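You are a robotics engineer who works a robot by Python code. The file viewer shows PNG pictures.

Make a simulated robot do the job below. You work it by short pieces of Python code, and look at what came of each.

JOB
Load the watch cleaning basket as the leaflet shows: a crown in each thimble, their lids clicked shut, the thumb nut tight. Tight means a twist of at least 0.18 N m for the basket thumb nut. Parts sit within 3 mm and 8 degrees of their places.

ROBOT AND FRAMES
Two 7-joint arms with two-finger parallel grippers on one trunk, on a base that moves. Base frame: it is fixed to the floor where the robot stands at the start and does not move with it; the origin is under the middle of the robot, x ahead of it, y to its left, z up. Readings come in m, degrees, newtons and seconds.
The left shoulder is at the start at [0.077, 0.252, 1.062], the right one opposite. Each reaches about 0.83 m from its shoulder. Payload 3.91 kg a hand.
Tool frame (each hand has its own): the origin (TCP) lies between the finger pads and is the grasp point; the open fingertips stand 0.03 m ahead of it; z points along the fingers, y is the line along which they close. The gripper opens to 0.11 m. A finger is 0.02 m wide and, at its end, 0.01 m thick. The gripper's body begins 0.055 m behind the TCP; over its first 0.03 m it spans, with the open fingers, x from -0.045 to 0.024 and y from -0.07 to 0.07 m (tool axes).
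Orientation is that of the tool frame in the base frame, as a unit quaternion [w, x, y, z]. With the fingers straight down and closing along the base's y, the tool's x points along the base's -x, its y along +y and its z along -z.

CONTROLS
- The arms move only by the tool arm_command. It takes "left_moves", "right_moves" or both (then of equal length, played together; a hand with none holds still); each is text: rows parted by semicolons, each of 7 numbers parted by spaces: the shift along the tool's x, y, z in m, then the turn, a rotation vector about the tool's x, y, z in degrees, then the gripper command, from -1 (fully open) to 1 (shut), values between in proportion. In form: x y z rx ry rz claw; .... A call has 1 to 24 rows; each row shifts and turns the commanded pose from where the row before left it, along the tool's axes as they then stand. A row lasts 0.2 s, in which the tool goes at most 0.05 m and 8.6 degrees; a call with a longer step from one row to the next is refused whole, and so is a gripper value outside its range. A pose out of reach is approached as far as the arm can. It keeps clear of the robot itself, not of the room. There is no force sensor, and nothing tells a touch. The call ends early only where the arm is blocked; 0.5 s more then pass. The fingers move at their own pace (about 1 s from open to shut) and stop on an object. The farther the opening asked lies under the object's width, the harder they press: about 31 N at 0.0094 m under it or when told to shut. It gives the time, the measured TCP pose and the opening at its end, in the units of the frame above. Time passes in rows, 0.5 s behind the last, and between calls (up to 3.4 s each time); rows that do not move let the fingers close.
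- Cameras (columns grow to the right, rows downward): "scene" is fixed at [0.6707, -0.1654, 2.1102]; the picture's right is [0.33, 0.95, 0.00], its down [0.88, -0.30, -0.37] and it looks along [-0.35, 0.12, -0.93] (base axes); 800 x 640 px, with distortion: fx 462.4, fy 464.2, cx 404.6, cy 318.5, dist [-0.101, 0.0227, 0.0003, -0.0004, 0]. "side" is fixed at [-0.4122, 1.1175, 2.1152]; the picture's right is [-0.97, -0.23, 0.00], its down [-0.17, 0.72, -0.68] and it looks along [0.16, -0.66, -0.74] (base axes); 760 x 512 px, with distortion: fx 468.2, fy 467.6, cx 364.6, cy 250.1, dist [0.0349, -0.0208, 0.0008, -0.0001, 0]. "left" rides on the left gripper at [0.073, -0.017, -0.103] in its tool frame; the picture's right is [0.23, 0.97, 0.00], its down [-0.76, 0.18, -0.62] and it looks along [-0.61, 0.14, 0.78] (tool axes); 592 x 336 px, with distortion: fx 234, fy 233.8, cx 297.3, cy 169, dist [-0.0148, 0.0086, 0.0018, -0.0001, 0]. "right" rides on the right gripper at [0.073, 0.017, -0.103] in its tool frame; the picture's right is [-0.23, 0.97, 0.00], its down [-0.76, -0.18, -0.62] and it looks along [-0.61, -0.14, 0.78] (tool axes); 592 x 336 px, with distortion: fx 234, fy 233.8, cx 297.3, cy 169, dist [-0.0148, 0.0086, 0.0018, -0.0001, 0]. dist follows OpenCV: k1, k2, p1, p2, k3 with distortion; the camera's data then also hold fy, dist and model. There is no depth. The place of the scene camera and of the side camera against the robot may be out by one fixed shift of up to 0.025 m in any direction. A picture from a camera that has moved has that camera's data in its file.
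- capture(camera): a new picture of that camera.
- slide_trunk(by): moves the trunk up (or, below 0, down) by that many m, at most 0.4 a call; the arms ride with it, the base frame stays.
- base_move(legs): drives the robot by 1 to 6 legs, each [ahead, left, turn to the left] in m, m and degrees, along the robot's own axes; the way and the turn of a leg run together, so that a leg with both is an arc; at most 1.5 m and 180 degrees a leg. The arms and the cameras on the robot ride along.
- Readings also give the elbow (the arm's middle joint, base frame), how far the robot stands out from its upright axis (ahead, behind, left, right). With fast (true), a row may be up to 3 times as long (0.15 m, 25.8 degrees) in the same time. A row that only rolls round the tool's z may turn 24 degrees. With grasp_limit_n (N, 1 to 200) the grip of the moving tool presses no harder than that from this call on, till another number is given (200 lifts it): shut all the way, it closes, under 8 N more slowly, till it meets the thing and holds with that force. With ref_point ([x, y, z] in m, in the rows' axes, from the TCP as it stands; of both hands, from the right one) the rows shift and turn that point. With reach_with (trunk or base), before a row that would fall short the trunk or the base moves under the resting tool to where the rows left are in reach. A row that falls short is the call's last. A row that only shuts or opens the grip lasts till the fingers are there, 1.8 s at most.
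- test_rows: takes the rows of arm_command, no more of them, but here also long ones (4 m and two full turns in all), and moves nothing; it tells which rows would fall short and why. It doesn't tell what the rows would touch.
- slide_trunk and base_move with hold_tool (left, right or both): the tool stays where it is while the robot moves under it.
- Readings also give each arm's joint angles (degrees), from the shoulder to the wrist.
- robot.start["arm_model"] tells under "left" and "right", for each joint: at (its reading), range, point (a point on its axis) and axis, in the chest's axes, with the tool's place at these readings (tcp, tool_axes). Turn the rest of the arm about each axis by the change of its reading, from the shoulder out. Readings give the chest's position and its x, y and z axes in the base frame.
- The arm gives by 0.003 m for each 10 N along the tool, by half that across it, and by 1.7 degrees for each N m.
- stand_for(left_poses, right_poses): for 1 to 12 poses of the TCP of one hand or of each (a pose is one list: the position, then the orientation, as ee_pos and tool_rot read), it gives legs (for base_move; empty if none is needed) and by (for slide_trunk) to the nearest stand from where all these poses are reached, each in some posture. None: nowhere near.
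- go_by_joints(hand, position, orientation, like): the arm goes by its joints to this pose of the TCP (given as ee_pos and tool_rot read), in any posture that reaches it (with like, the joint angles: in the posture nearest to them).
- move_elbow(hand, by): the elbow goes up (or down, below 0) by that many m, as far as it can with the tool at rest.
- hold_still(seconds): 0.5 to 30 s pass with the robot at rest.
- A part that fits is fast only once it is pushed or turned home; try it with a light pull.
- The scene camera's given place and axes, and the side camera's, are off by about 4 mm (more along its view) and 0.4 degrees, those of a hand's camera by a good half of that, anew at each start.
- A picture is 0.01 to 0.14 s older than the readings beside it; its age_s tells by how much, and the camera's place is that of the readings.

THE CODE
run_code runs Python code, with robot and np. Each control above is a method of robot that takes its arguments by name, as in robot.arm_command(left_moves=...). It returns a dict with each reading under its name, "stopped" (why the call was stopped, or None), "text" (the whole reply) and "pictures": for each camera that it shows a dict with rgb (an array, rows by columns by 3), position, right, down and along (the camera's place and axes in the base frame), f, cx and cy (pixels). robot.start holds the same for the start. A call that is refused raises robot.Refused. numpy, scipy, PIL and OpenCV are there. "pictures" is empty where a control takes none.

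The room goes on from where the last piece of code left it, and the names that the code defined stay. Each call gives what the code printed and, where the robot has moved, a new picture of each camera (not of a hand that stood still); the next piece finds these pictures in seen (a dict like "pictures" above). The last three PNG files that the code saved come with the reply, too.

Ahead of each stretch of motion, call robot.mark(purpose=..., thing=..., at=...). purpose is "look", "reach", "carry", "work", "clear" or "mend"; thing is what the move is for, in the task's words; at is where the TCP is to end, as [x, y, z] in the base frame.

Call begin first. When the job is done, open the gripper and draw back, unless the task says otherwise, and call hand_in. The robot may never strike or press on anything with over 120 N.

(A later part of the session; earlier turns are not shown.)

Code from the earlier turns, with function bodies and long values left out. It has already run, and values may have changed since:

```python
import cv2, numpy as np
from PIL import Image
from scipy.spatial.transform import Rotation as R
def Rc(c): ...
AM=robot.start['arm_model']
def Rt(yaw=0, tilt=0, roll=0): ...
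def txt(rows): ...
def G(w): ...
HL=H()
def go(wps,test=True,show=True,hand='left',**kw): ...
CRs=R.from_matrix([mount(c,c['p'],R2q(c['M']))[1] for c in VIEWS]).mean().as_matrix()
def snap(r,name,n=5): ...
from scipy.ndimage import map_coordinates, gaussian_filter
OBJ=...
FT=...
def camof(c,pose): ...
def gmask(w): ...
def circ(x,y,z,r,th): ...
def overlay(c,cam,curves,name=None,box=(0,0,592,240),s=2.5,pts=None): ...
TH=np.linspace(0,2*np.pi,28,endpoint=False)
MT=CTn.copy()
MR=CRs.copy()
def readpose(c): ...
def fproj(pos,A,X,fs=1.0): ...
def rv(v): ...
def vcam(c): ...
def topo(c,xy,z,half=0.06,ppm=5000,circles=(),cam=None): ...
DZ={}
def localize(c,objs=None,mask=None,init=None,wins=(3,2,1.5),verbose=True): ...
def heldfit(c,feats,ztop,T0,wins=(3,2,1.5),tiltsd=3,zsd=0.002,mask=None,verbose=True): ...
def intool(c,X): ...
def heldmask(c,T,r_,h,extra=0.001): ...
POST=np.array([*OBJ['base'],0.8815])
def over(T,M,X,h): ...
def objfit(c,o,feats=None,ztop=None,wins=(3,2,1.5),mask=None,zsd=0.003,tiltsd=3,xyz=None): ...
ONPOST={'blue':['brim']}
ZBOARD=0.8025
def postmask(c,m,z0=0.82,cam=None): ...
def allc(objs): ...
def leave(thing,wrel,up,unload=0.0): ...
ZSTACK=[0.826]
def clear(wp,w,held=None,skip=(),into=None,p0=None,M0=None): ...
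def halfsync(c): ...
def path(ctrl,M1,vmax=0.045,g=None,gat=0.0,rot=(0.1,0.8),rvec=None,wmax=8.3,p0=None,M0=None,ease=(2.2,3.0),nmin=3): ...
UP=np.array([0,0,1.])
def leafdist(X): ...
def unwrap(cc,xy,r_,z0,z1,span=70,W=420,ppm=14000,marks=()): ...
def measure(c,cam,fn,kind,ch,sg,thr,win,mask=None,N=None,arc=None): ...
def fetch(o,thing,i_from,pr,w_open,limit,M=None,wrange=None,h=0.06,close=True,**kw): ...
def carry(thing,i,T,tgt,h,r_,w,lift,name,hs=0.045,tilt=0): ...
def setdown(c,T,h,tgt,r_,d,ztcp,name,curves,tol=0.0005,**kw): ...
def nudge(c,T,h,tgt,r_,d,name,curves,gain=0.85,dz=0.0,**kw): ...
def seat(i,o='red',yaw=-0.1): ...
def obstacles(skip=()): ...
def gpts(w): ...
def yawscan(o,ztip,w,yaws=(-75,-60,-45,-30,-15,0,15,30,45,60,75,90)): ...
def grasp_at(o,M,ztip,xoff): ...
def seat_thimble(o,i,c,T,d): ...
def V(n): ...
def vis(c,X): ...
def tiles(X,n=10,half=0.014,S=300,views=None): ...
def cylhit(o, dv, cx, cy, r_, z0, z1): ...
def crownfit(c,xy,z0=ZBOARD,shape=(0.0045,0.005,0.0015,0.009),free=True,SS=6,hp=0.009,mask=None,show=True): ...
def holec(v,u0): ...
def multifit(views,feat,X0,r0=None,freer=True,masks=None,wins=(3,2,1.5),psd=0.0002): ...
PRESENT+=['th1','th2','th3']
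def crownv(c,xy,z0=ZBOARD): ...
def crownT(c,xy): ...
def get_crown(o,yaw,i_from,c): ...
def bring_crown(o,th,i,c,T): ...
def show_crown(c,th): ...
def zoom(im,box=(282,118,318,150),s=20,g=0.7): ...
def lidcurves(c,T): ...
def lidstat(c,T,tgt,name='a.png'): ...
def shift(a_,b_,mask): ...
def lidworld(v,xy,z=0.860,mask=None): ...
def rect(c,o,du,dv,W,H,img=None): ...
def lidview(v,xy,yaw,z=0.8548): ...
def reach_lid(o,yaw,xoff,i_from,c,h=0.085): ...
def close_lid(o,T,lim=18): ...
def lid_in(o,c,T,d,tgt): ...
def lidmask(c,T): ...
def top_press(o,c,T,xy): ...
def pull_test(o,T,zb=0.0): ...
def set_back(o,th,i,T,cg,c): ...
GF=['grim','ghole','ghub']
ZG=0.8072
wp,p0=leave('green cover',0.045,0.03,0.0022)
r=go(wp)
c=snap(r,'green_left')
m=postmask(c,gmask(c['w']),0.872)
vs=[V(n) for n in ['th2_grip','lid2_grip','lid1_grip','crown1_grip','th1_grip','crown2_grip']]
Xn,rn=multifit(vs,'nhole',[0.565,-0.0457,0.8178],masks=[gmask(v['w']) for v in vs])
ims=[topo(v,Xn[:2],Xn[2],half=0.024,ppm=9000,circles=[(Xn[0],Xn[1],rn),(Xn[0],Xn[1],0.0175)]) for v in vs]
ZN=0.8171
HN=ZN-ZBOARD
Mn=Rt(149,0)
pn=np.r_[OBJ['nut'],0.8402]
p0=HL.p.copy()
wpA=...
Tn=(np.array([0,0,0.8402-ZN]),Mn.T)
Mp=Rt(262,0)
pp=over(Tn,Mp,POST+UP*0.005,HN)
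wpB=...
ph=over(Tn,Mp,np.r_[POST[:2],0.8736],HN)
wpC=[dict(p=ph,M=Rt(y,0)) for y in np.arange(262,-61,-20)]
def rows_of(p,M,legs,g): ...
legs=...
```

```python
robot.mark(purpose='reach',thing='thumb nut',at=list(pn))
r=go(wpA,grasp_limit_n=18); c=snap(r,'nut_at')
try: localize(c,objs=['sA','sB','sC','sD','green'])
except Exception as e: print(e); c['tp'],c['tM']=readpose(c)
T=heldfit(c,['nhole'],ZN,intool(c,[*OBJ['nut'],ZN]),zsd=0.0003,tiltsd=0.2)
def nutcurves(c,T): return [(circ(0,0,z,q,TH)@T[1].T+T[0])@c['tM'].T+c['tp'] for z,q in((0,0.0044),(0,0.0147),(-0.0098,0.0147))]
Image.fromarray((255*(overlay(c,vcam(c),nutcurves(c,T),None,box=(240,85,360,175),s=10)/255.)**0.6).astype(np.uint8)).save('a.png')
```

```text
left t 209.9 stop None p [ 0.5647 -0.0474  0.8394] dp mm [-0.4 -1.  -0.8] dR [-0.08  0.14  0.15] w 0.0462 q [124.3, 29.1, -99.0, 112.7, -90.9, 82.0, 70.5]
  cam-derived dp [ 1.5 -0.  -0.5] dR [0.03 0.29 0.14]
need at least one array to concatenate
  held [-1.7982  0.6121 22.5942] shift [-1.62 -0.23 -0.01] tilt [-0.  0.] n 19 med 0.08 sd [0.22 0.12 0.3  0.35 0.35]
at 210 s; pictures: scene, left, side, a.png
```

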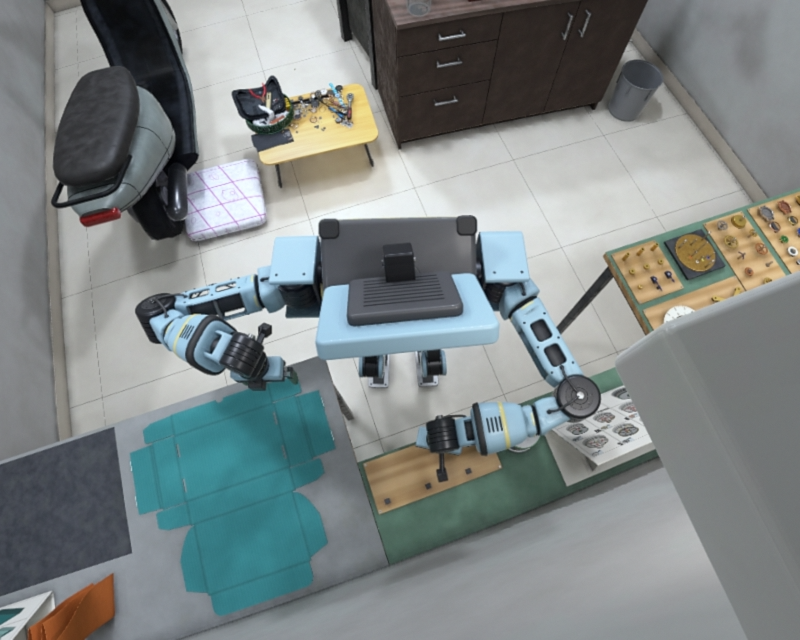

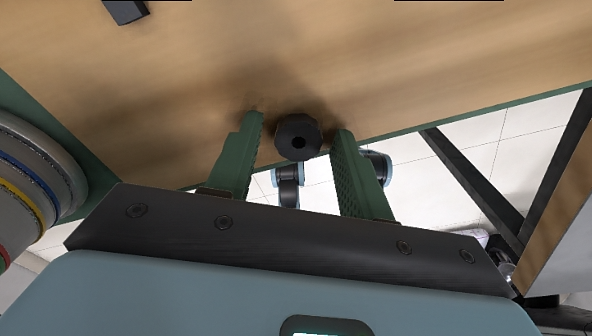

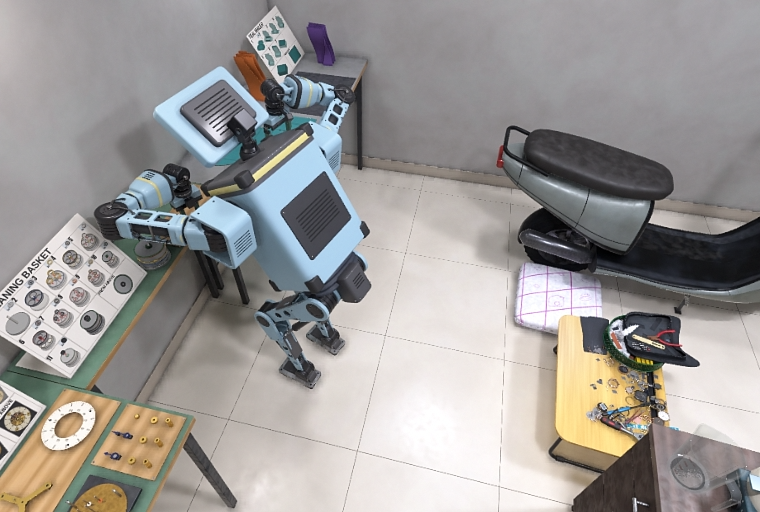

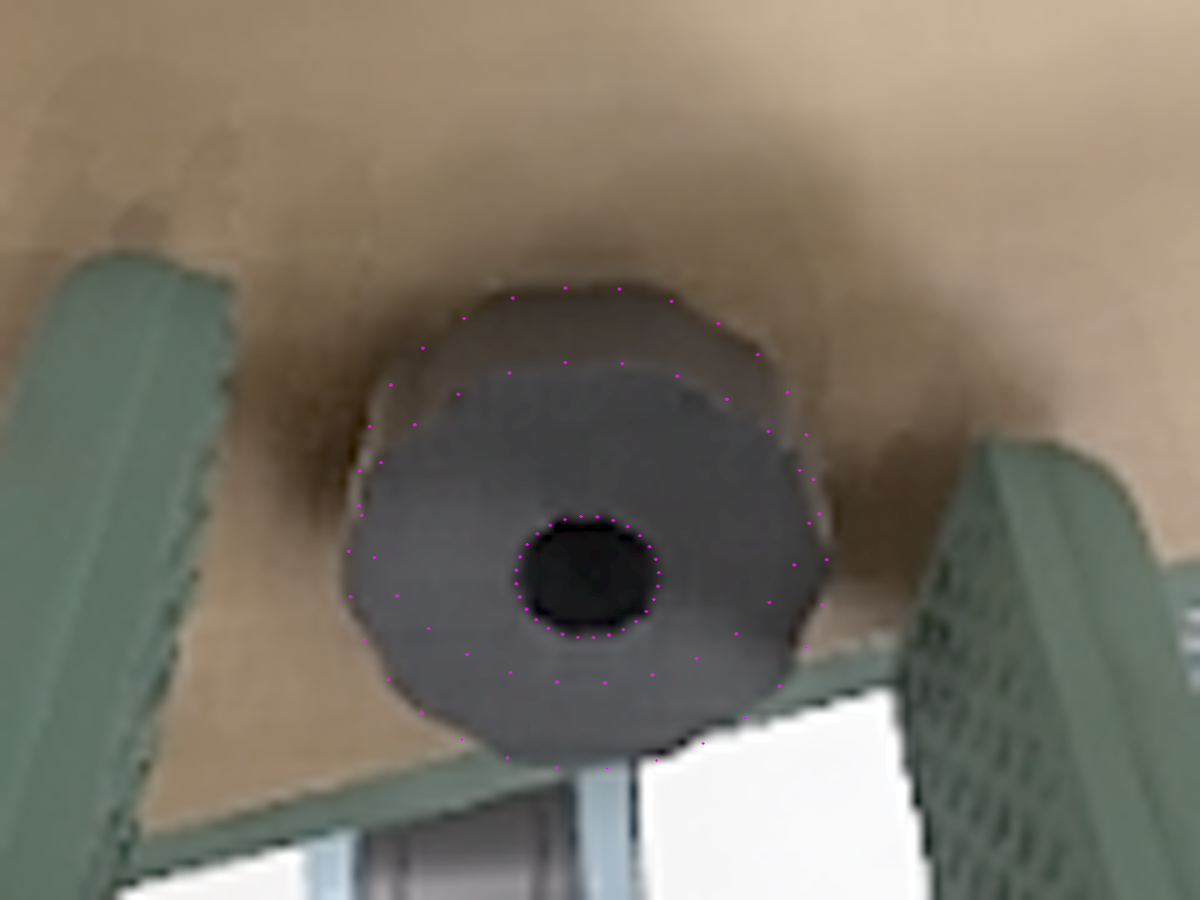

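```python
r=go([dict(p=HL.p+HL.M@np.array([-0.0009,0.0004,0]),g=G(0.036)),dict(g=1)],grasp_limit_n=18); c=snap(r,'nut_grip'); c['tp'],c['tM']=readpose(c); PRESENT.remove('nut')
T=heldfit(c,['nhole'],ZN,(np.array([-0.0009,0,0.5*(T[0][2]+c['tp'][2]-ZN)]),c['tM'].T.copy()),zsd=0.0003,tiltsd=0.2)
Image.fromarray((255*(overlay(c,vcam(c),nutcurves(c,T),None,box=(240,85,360,175),s=10)/255.)**0.6).astype(np.uint8)).save('a.png')
```

```text
left t 211.2 stop None p [ 0.5632 -0.0464  0.8401] dp mm [-0.9 -0.1 -0.1] dR [-0.08  0.14  0.15] w 0.029 q [124.3, 29.2, -99.0, 113.1, -91.0, 82.0, 70.8]
  cam-derived dp [-0.7  0.5  0.1] dR [-0.02  0.31  0.07]
  held [-0.5702  0.0582 22.9069] shift [ 0.25 -0.22  0.  ] tilt [-0.  0.] n 19 med 0.10 sd [0.22 0.13 0.3  0.35 0.35]
at 211 s; pictures: scene, left, side, a.png
```

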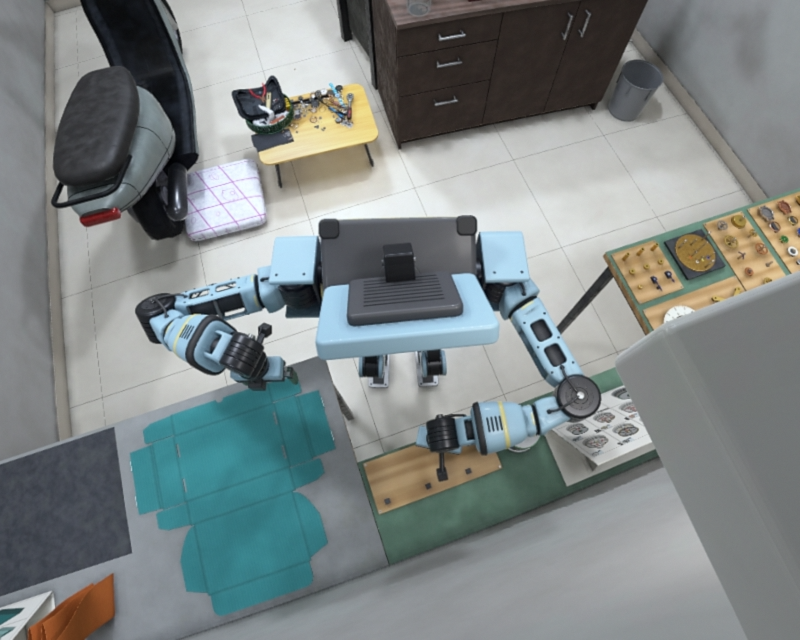

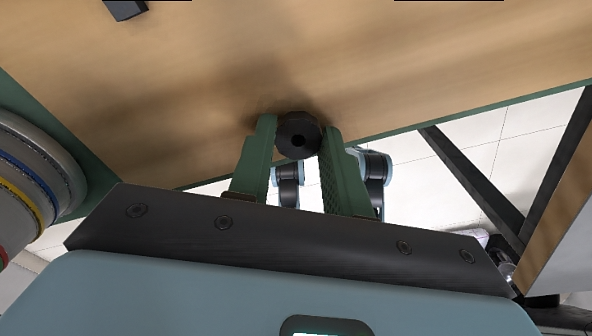

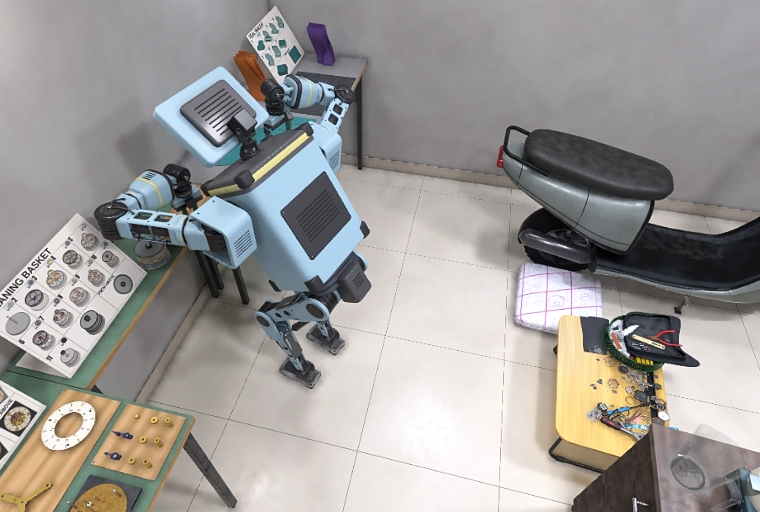

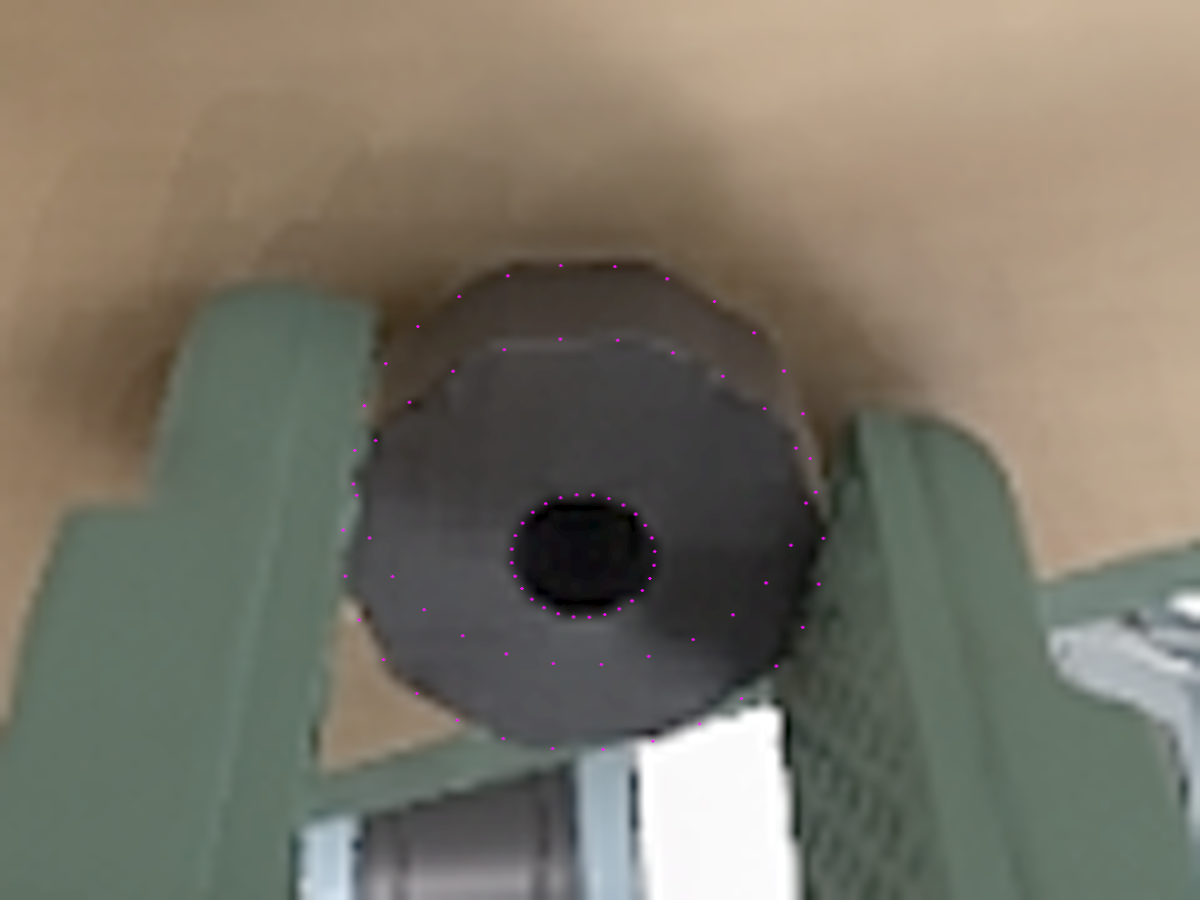

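```python
halfsync(c); p0=HL.p.copy(); Mp=Rt(262,0); pp=over(T,Mp,POST+UP*0.005,HN)-np.array([0.0008,0.0006,0])
wp=path([p0+UP*0.07,pp+[-0.01,-0.08,0.045],pp+UP*0.035,pp+UP*0.015,pp],Mp,rot=(0.06,0.86),ease=(2.5,4),wmax=8.4)
cl=clear(wp,0.029,(T,0.015,HN)); assert cl['post']>0.004
robot.mark(purpose='carry',thing='thumb nut',at=list(pp-UP*0.009))
r=go(wp); c=snap(r,'nut_over')
def nutstat(c,T,name='a.png',fit=True):
    T2=heldfit(c,['nhole'],ZN,T,zsd=0.0002,tiltsd=0.2) if fit else T
    m=heldmask(c,T2,0.0152,HN); localize(c,objs=['green','sA','sB'],mask=postmask(c,m,0.8736))
    d=c['tp']+c['tM']@(T2[0]-HN*T2[1][:,2])-POST; print('  nut bottom - post top',d*1e3,'axis',np.degrees(c['tM']@T2[1][:,2])[:2].round(2))
    if name: Image.fromarray((255*(overlay(c,vcam(c),allc(['green'])+nutcurves(c,T2),None,box=(200,30,400,200),s=6)/255.)**0.7).astype(np.uint8)).save(name)
    return T2,d
T2,d=nutstat(c,T)
```

```text
clear {'post': np.float64(6.4), 'stack': np.float64(18.4), 'leaf': np.float64(56.4), 'ped0': np.float64(74.0), 'ped1': np.float64(87.7)}
left t 215.0 stop None p [0.6072 0.1744 0.9227] dp mm [ 1.  -0.3 -1.3] dR [ 0.08 -0.09 -0.19] w 0.029 q [134.8, 68.7, -96.2, 125.2, -82.8, 92.3, 156.2]
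  cam-derived dp [ 0.8 -1.  -0.1] dR [ 0.17 -0.   -0.06]
  held [-0.5624  0.0217 22.8967] shift [0.03 0.03 0.01] tilt [0. 0.] n 18 med 0.22 sd [0.2  0.14 0.2  0.35 0.35]
  loc nut_over [0.6084 0.1751 0.9234] n 65 med 0.10 sd [0.15 0.13 0.25] vs read [1.3 1.  0.2] vs cmd [ 2.17  0.47 -0.6 ] [ 0.12 -0.08 -0.13]
  nut bottom - post top [ 1.3885 -0.0384  4.4137] axis [ 0.05 -0.31]
at 215 s; pictures: scene, left, side, a.png
```

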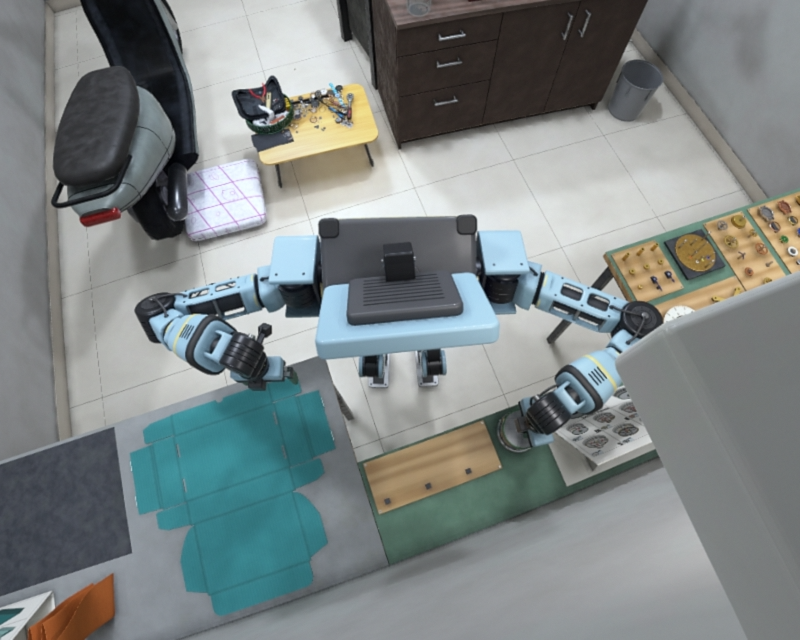

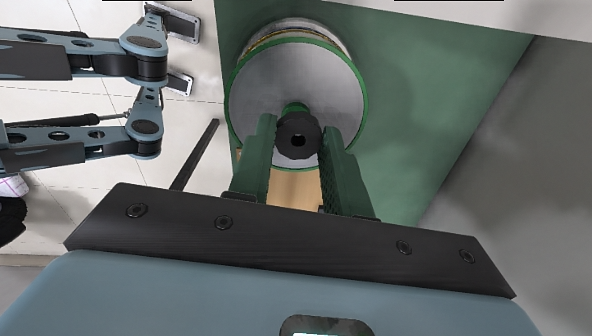

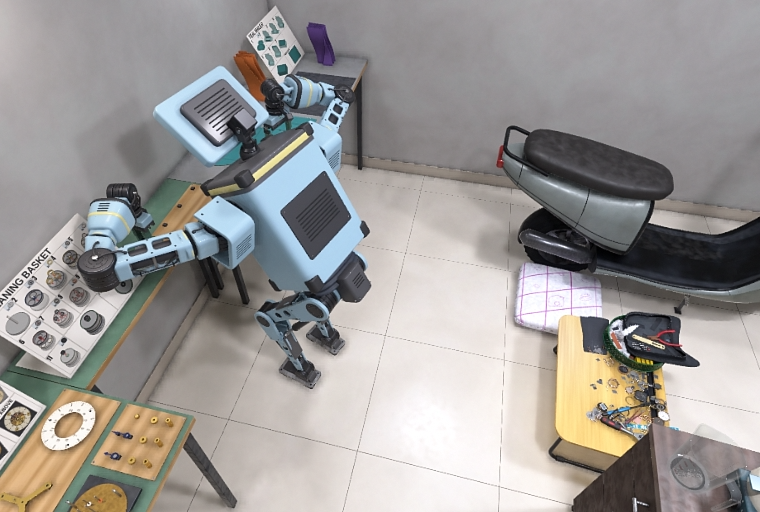

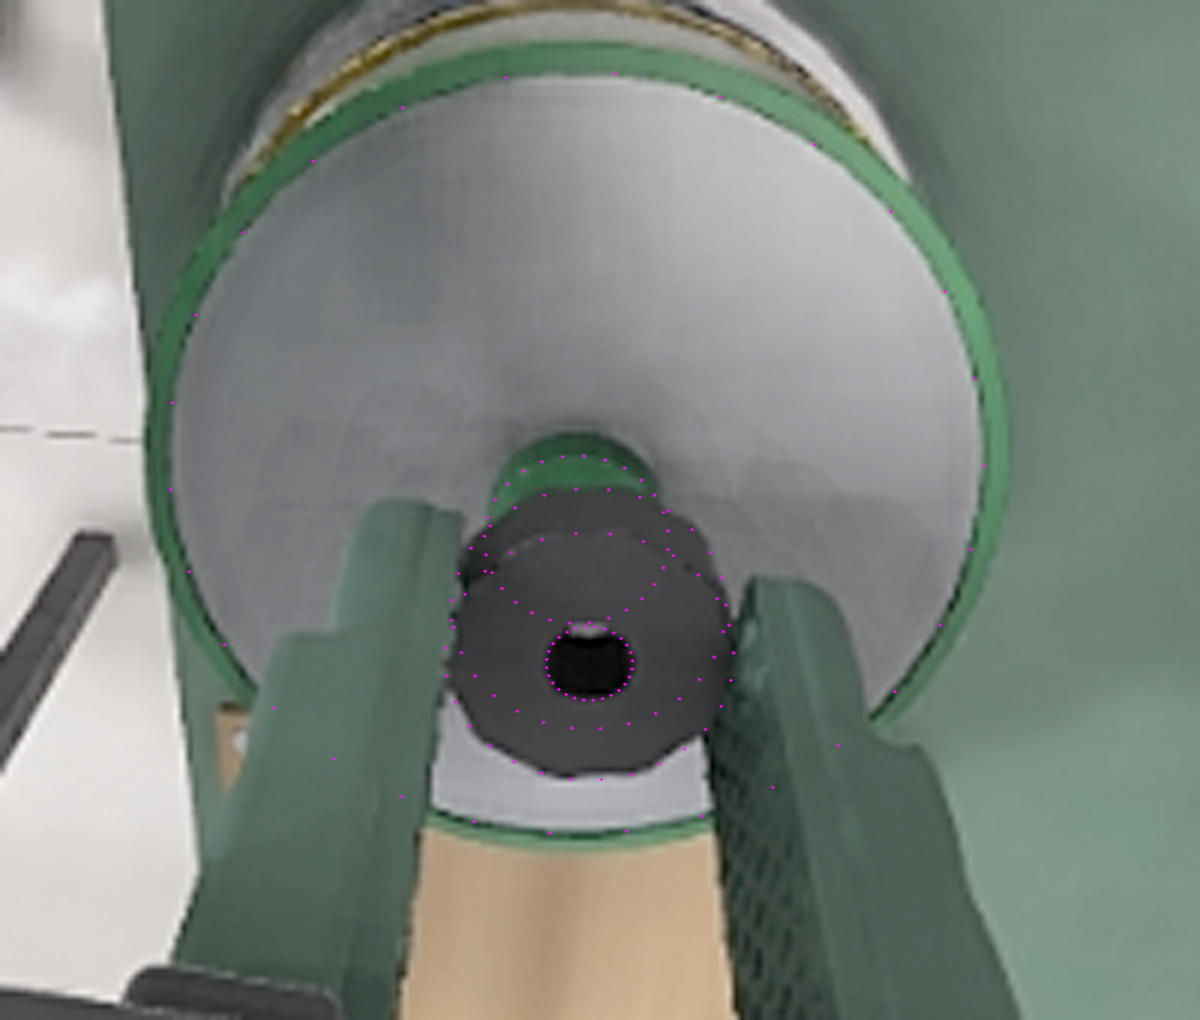

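```python
p1=HL.p-np.r_[0.8*d[:2],0.0015]; p2=p1.copy(); p2[2]=HL.p[2]-d[2]-0.004
r=go([dict(p=p1),dict(p=p2,n=2)]); c=snap(r,'nut_in'); T3,d=nutstat(c,T2)
```

```text
left t 216.0 stop None p [0.6058 0.1749 0.9153] dp mm [ 0.7  0.2 -0.3] dR [ 0.   -0.   -0.28] w 0.029 q [133.8, 68.8, -96.6, 125.7, -83.8, 91.4, 156.4]
  cam-derived dp [-0.6  0.4  2. ] dR [ 0.09  0.03 -0.19]
  held [-0.4749  0.0144 22.8863] shift [ 0.08 -0.04  0.01] tilt [ 0. -0.] n 19 med 0.10 sd [0.17 0.13 0.2  0.35 0.35]
  loc nut_in [0.6067 0.175  0.9155] n 64 med 0.10 sd [0.13 0.11 0.23] vs read [ 1.7  0.  -0.9] vs cmd [ 1.58  0.35 -0.11] [ 0.04 -0.03 -0.23]
  nut bottom - post top [-0.3404 -0.0909 -3.5025] axis [ 0.1  -0.23]
at 216 s; pictures: scene, left, side, a.png
```

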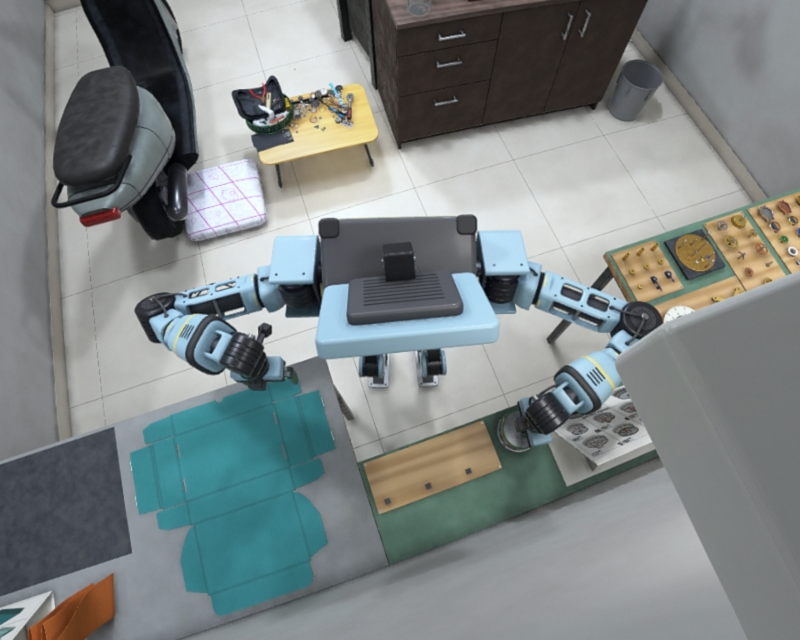

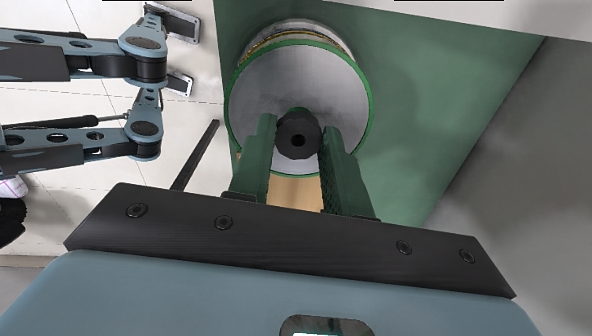

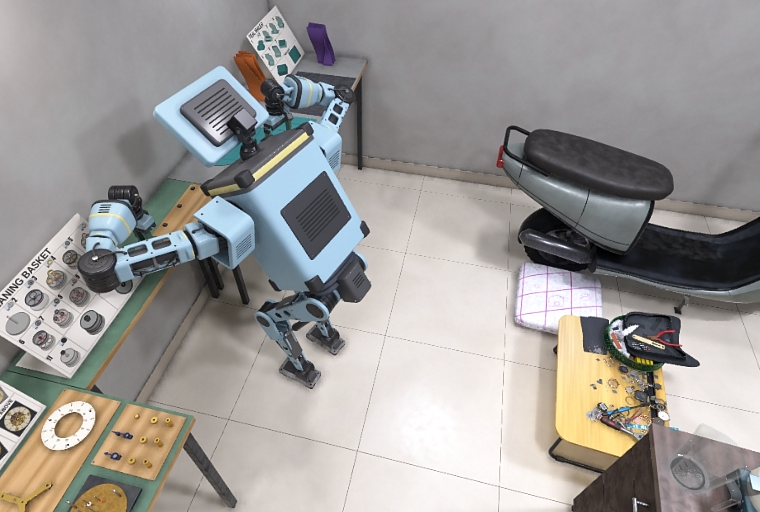

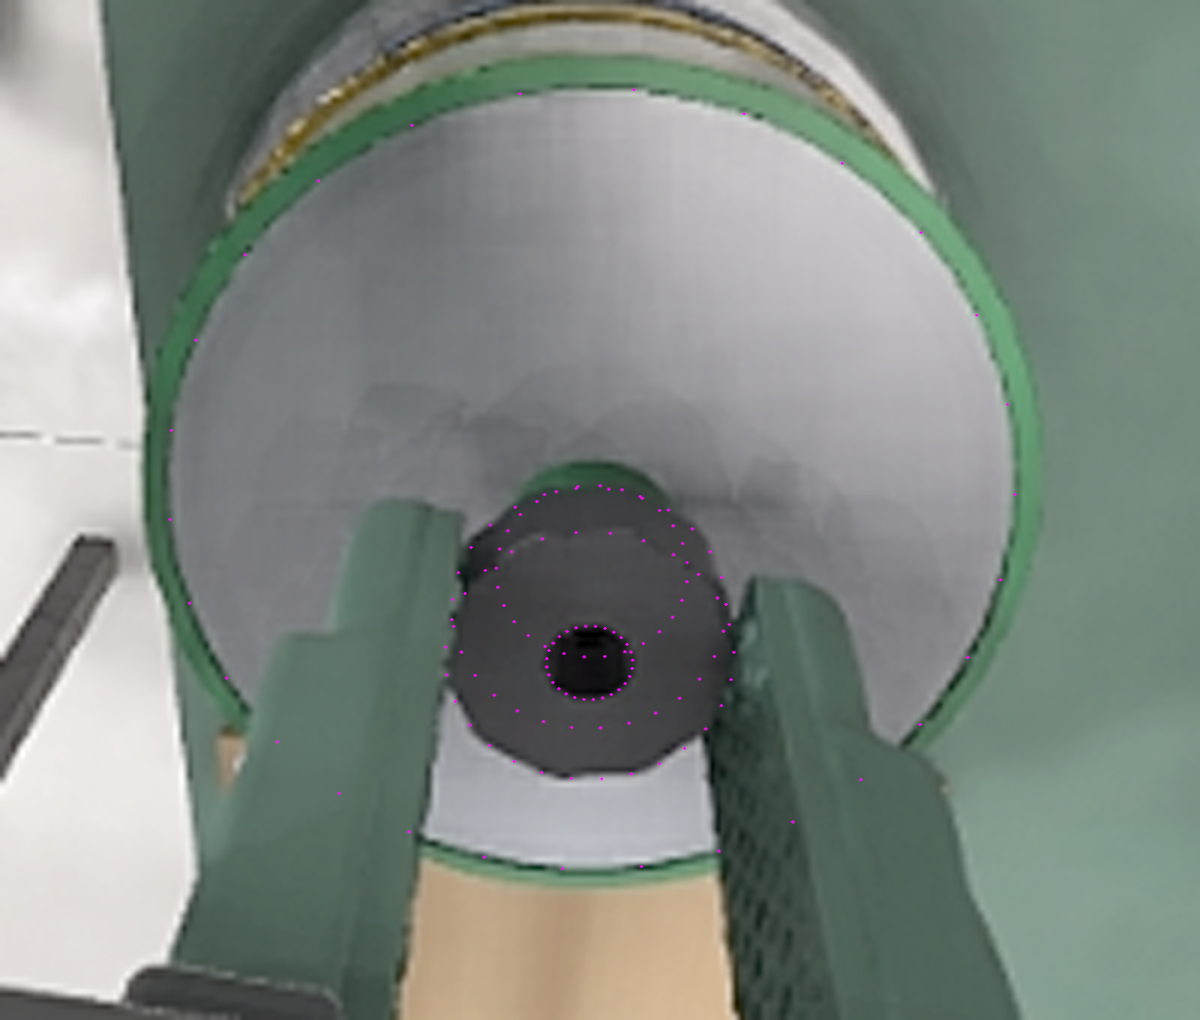

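```python
r=go([dict(p=HL.p-UP*0.006,n=2)]); c=snap(r,'nut_on'); T3,d=nutstat(c,T2)
```

```text
left t 216.6 stop None p [0.6058 0.1749 0.9151] dp mm [0.7 0.2 5.5] dR [ 0.16 -0.01 -0.28] w 0.029 q [136.1, 68.7, -98.9, 125.6, -83.4, 90.7, 156.3]
  cam-derived dp [-0.7  0.3  7.9] dR [ 0.13 -0.03 -0.21]
  held [-0.4819  0.0517 22.8792] shift [ 0.05 -0.07  0.02] tilt [ 0.01 -0.  ] n 19 med 0.17 sd [0.18 0.15 0.2  0.35 0.35]
  loc nut_on [0.6067 0.175  0.9153] n 64 med 0.09 sd [0.13 0.11 0.23] vs read [ 1.7 -0.1 -0.9] vs cmd [1.6  0.27 5.72] [ 0.13 -0.07 -0.24]
  nut bottom - post top [-0.2576 -0.1265 -3.6666] axis [ 0.06 -0.31]
at 217 s; pictures: scene, side, a.png
```

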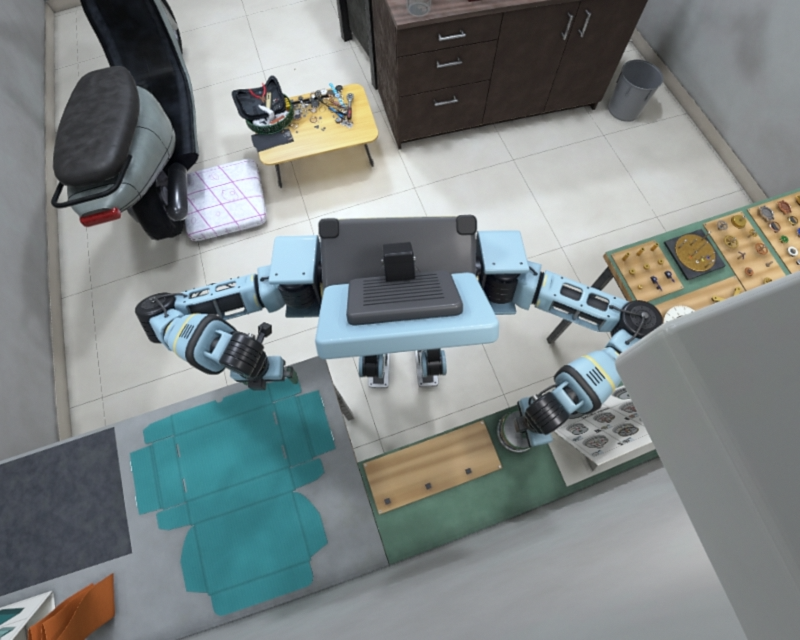

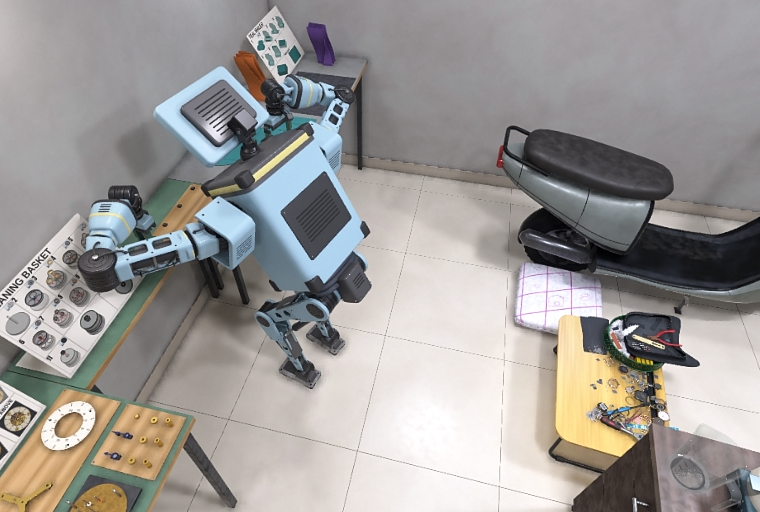

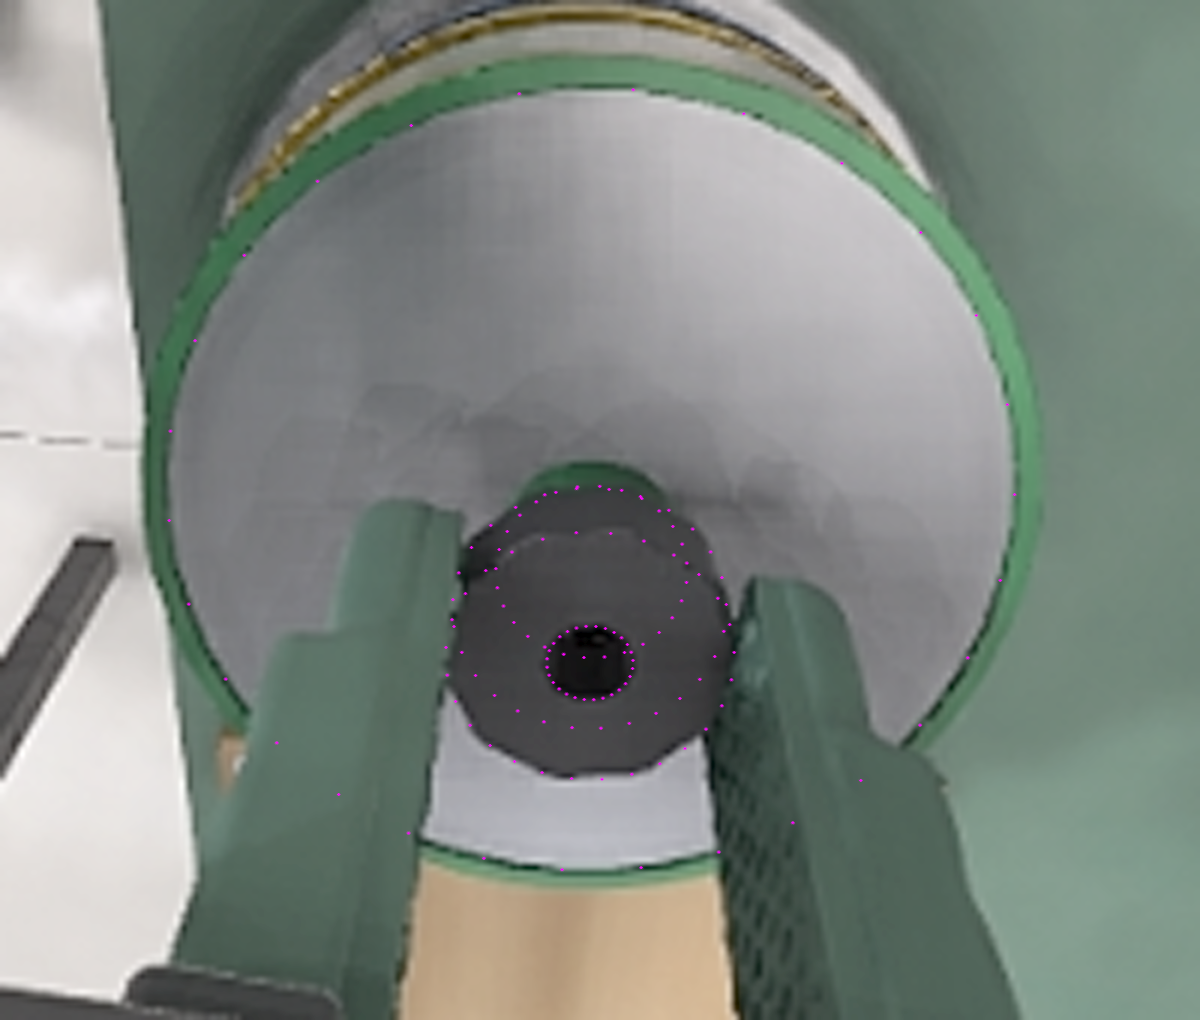

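```python
robot.mark(purpose='work',thing='thumb nut',at=[HL.p[0],HL.p[1],0.911])
NUTLOG=[('on',262,c)]
def yawof(M): return np.degrees(np.arctan2(-M[1,0],-M[0,0]))
def lobe(c,T):
    cam=camof(c,(MT,MR)); th=np.radians(np.arange(0,360,2.)); rr=np.arange(0.0125,0.0170,0.0001)
    X=np.stack([T[0][0]+rr[None]*np.cos(th[:,None]),T[0][1]+rr[None]*np.sin(th[:,None]),T[0][2]+0*rr[None]*th[:,None]],-1)
    u=fproj(MT,MR,X.reshape(-1,3)).reshape(len(th),len(rr),2); I=map_coordinates(c['rgb'].astype(float).mean(2),[u[...,1],u[...,0]],order=3)
    sel=abs(np.degrees(th)-180)<44; g=np.gradient(I,axis=1).clip(0); e=(g**2*rr).sum(1)/(g**2).sum(1)
    A=np.c_[np.ones(sel.sum()),th[sel]-np.pi,(th[sel]-np.pi)**2,np.cos(10*th[sel]),np.sin(10*th[sel])]; co=np.linalg.lstsq(A,e[sel],rcond=None)[0]
    return round(np.degrees(np.arctan2(co[4],co[3]))/10,1),round(np.hypot(co[3],co[4])*1e3,2)
def turn(deg,step=20,name='nut_t',dz=0.0,**k):
    n=int(np.ceil(abs(deg)/step)); wp=([dict(p=HL.p+UP*dz)] if dz else [])+[dict(rv=[0,0,deg],n=n,w=24)]
    r=go(wp,**k); c=snap(r,name); T_,d=nutstat(c,T2,fit=False); ycmd=yawof(HL.M)
    print('  yaw cmd %.1f'%ycmd,'read err %.2f cam err %.2f'%((yawof(c['M'])-ycmd+180)%360-180,(yawof(Rc(c).T@CRs)-ycmd+180)%360-180),'lobe',lobe(c,T2),'gap to hub mm %.2f'%((d[2]+0.8815-0.8736)*1e3))
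    NUTLOG.append((name,ycmd,c)); return r,c,d
print(lobe(c,T2),lobe(V('nut_over'),T2),lobe(V('nut_in'),T2))
r,c,d=turn(140,name='nut_t1')
```

```text
(np.float64(1.2), np.float64(0.33)) (np.float64(1.3), np.float64(0.34)) (np.float64(0.9), np.float64(0.32))
left t 218.5 stop None p [0.6057 0.1741 0.9139] dp mm [ 0.6 -0.6  4.3] dR [ 0.16  0.04 -0.15] w 0.0287 q [133.2, 68.8, -95.6, 125.6, -83.9, 91.8, 16.5]
  cam-derived dp [ 0.4 -0.5  5.3] dR [0.19 0.21 0.1 ]
  loc nut_t1 [0.6069 0.1741 0.914 ] n 69 med 0.10 sd [0.12 0.12 0.22] vs read [ 1.4 -0.2 -0.6] vs cmd [ 1.76 -0.55  4.38] [ 0.17  0.1  -0.02]
  nut bottom - post top [-0.4246 -0.0354 -5.0243] axis [-0.12 -0.11]
  yaw cmd 122.0 read err -0.15 cam err 0.10 lobe (np.float64(-1.4), np.float64(0.35)) gap to hub mm 2.88
at 218 s; pictures: scene, left, side, a.png
```

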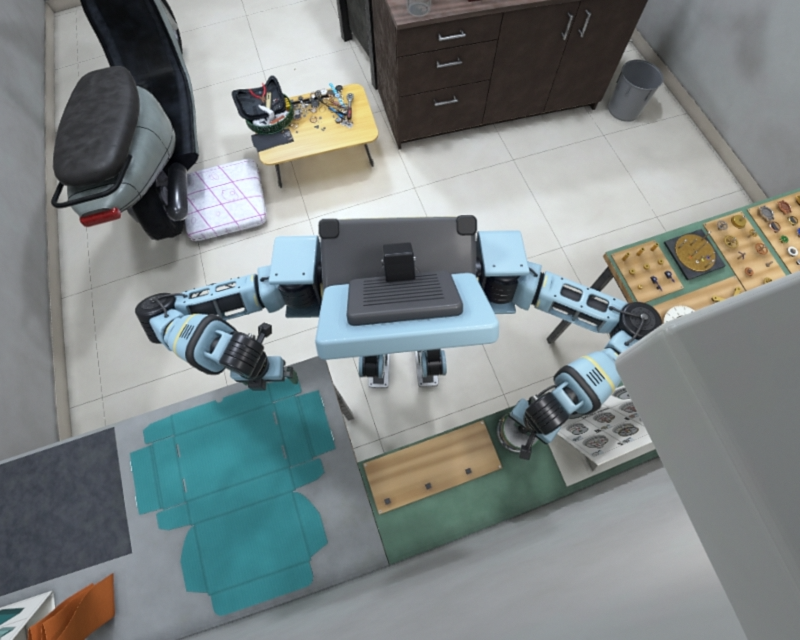

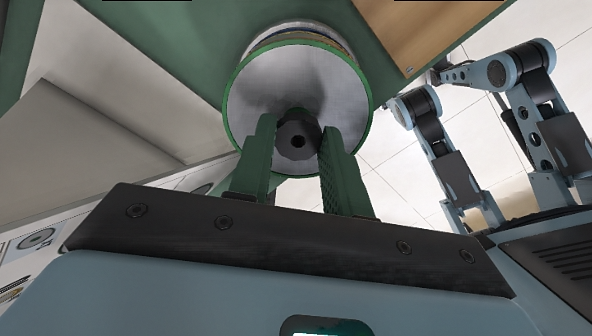

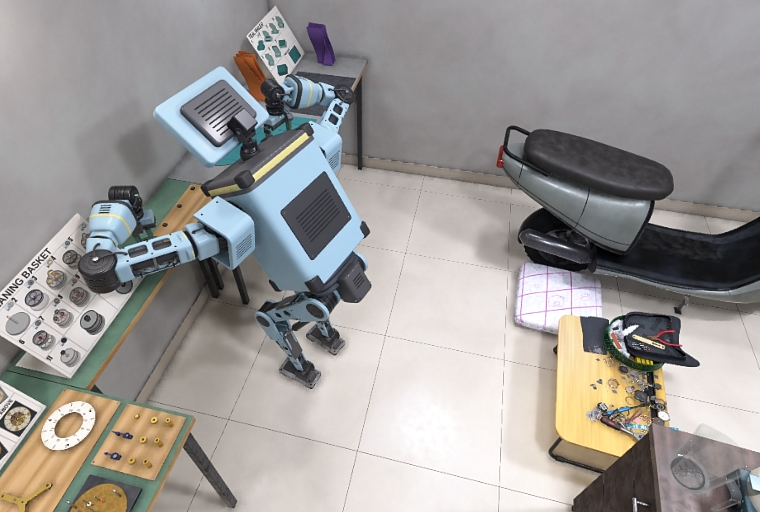

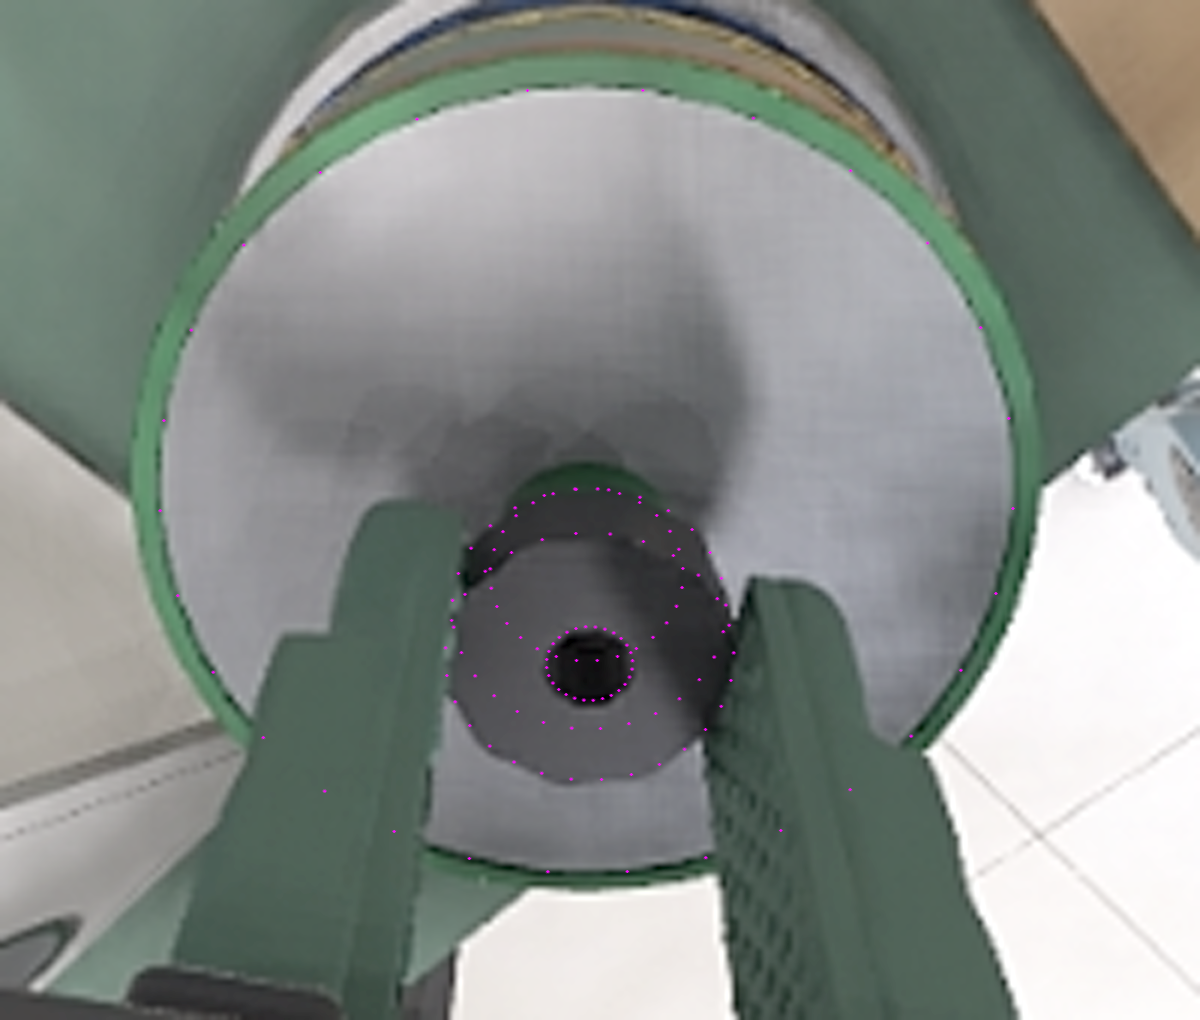

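```python
def nutz(v,T0=None):
    T0=T0 or T2
    Tf=heldfit(v,['nhole'],ZN,(T0[0],v['tM'].T.copy()),zsd=0.00005,tiltsd=0.1,verbose=False); X=v['tp']+v['tM']@Tf[0]; o=vcam(v)['position']; dv=X-o
    t=((POST[:2]-o[:2])@dv[:2])/(dv[:2]@dv[:2]); Y=o+t*dv; tl=v['tM'].T@(Y-v['tp'])
    print(v['name'],'top z if on axis %.4f'%Y[2],'gap mm %.2f'%((Y[2]-HN-0.8736)*1e3),'miss',((Y-POST)[:2]*1e3).round(2),'in tool',(tl*1e3).round(2),'tcp z %.4f'%v['tp'][2]); return Y
for n in ['nut_in','nut_on','nut_t1']: nutz(V(n))
Image.fromarray(np.hstack([zoom(V(n)['rgb'],(268,104,330,168),10,0.5) for n in ['nut_on','nut_t1']])).save('a.png')
```

```text
nut_in top z if on axis 0.8928 gap mm 4.57 miss [-0.34 -0.03] in tool [-0.36 -0.03 22.71] tcp z 0.9155
nut_on top z if on axis 0.8928 gap mm 4.55 miss [-0.26 -0.02] in tool [-0.3   0.01 22.56] tcp z 0.9153
nut_t1 top z if on axis 0.8925 gap mm 4.35 miss [-0.19 -0.19] in tool [-0.32 -0.14 21.42] tcp z 0.9140
at 218 s; pictures: a.png
```

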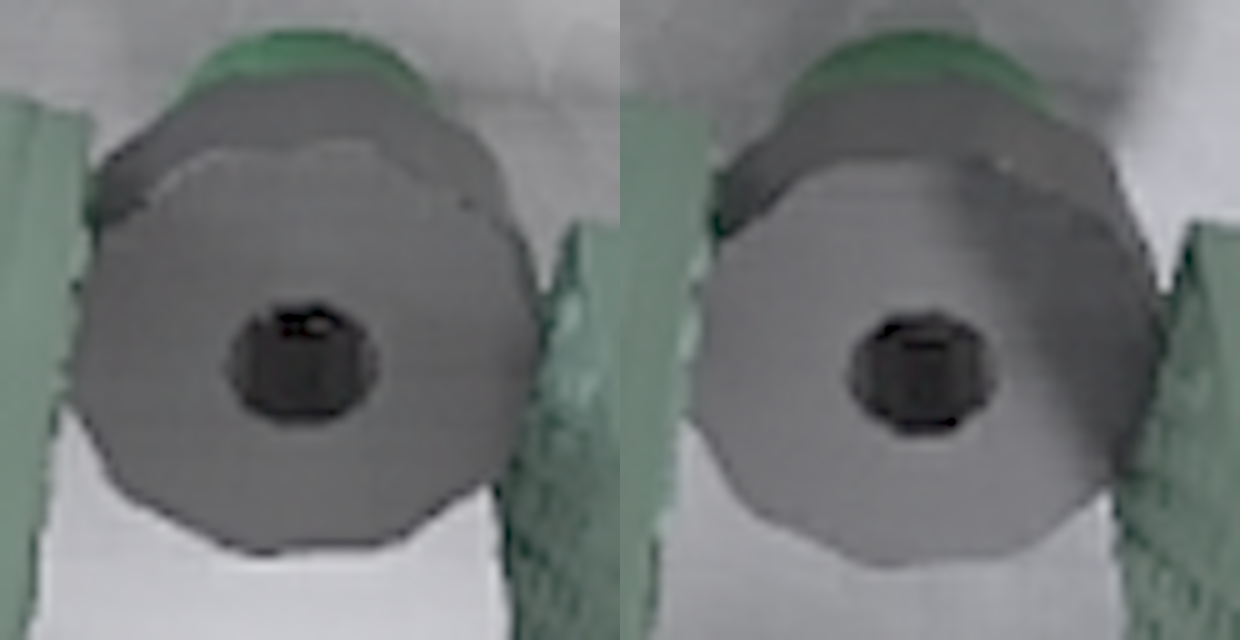

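```python
def nutedges(v):
    I=v['rgb'].astype(float); L=np.log(I.mean(2)+5); Gc=I[...,1]-(I[...,0]+I[...,2])/2
    out={}
    def cross(A,x,y0,y1):
        ys=np.arange(y0,y1,0.05); p=map_coordinates(A,[ys,ys*0+x],order=3); a,b=p[:20].mean(),p[-20:].mean(); return y0+0.05*np.sum((p-b)/(a-b))
    for k,A,xs,y0,y1 in [('near low',Gc,np.arange(291,305),108.5,115),('far top',I.mean(2),np.arange(288,310),154,164),('hole near',I.mean(2),np.arange(296,302),130.5,137.5),('hole far',I.mean(2),np.arange(296,302),143,151)]:
        out[k]=round(np.mean([cross(A,x,y0,y1) for x in xs]),2)
    return out
for n in ['nut_over','nut_in','nut_on','nut_t1']: print(n,nutedges(V(n)))
P4=np.array([[0.0143,0,0.0327],[-0.0150,0,0.0229],[0.0039,0,0.0229],[-0.0049,0,0.0229]]); u0=fproj(MT,MR,P4)[:,1]; print(u0)
print('dz -1mm',fproj(MT,MR,P4-[0,0,0.001])[:,1]-u0,'dx -1mm',fproj(MT,MR,P4-[0.001,0,0])[:,1]-u0)
cc=np.array([0,0,0.028]); print('tilt 1deg',fproj(MT,MR,(P4-cc)@rv(np.radians([0,1,0])).T+cc)[:,1]-u0)
```

```text
nut_over {'near low': np.float64(110.94), 'far top': np.float64(158.73), 'hole near': np.float64(136.97), 'hole far': np.float64(146.06)}
nut_in {'near low': np.float64(110.88), 'far top': np.float64(158.69), 'hole near': np.float64(134.07), 'hole far': np.float64(145.98)}
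nut_on {'near low': np.float64(110.89), 'far top': np.float64(158.75), 'hole near': np.float64(134.06), 'hole far': np.float64(146.13)}
nut_t1 {'near low': np.float64(111.53), 'far top': np.float64(159.59), 'hole near': np.float64(135.05), 'hole far': np.float64(147.11)}
[111.2807 158.7712 133.9941 146.0092]
dz -1mm [0.7085 0.9102 0.8445 0.8791] dx -1mm [1.4901 1.2083 1.4105 1.3107]
tilt 1deg [ 0.057  -0.1323  0.1834  0.0407]
at 218 s; pictures: none, as the robot has not moved
```

```python
T2=(T2[0]-[0,0,0.001],T2[1]); print(lobe(c,T2))
r,c,d=turn(100,name='nut_t2',dz=0.0013,grasp_limit_n=24); print(nutedges(c)); nutz(c)
```

```text
(np.float64(-0.9), np.float64(0.35))
left t 220.0 stop None p [0.6056 0.1741 0.9135] dp mm [ 0.5 -0.6  2.6] dR [ 0.13 -0.09 -0.1 ] w 0.0286 q [129.5, 69.1, -92.0, 125.7, -84.9, 92.6, -83.4]
  cam-derived dp [0.2 0.3 2.2] dR [ 0.15 -0.1  -0.05]
  loc nut_t2 [0.6061 0.1745 0.9134] n 76 med 0.10 sd [0.11 0.12 0.22] vs read [ 0.5 -0.2 -0. ] vs cmd [ 0.99 -0.23  2.49] [ 0.09 -0.12 -0.11]
  nut bottom - post top [-0.3029 -0.0389 -4.6076] axis [-0.02  0.11]
  yaw cmd 22.0 read err -0.10 cam err -0.05 lobe (np.float64(-1.3), np.float64(0.38)) gap to hub mm 3.29
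{'near low': np.float64(112.19), 'far top': np.float64(159.88), 'hole near': np.float64(135.04), 'hole far': np.float64(146.22)}
nut_t2 top z if on axis 0.8909 gap mm 2.69 miss [-0.09  0.13] in tool [-0.81  0.08 22.5 ] tcp z 0.9134
at 220 s; pictures: scene, left, side, a.png
```

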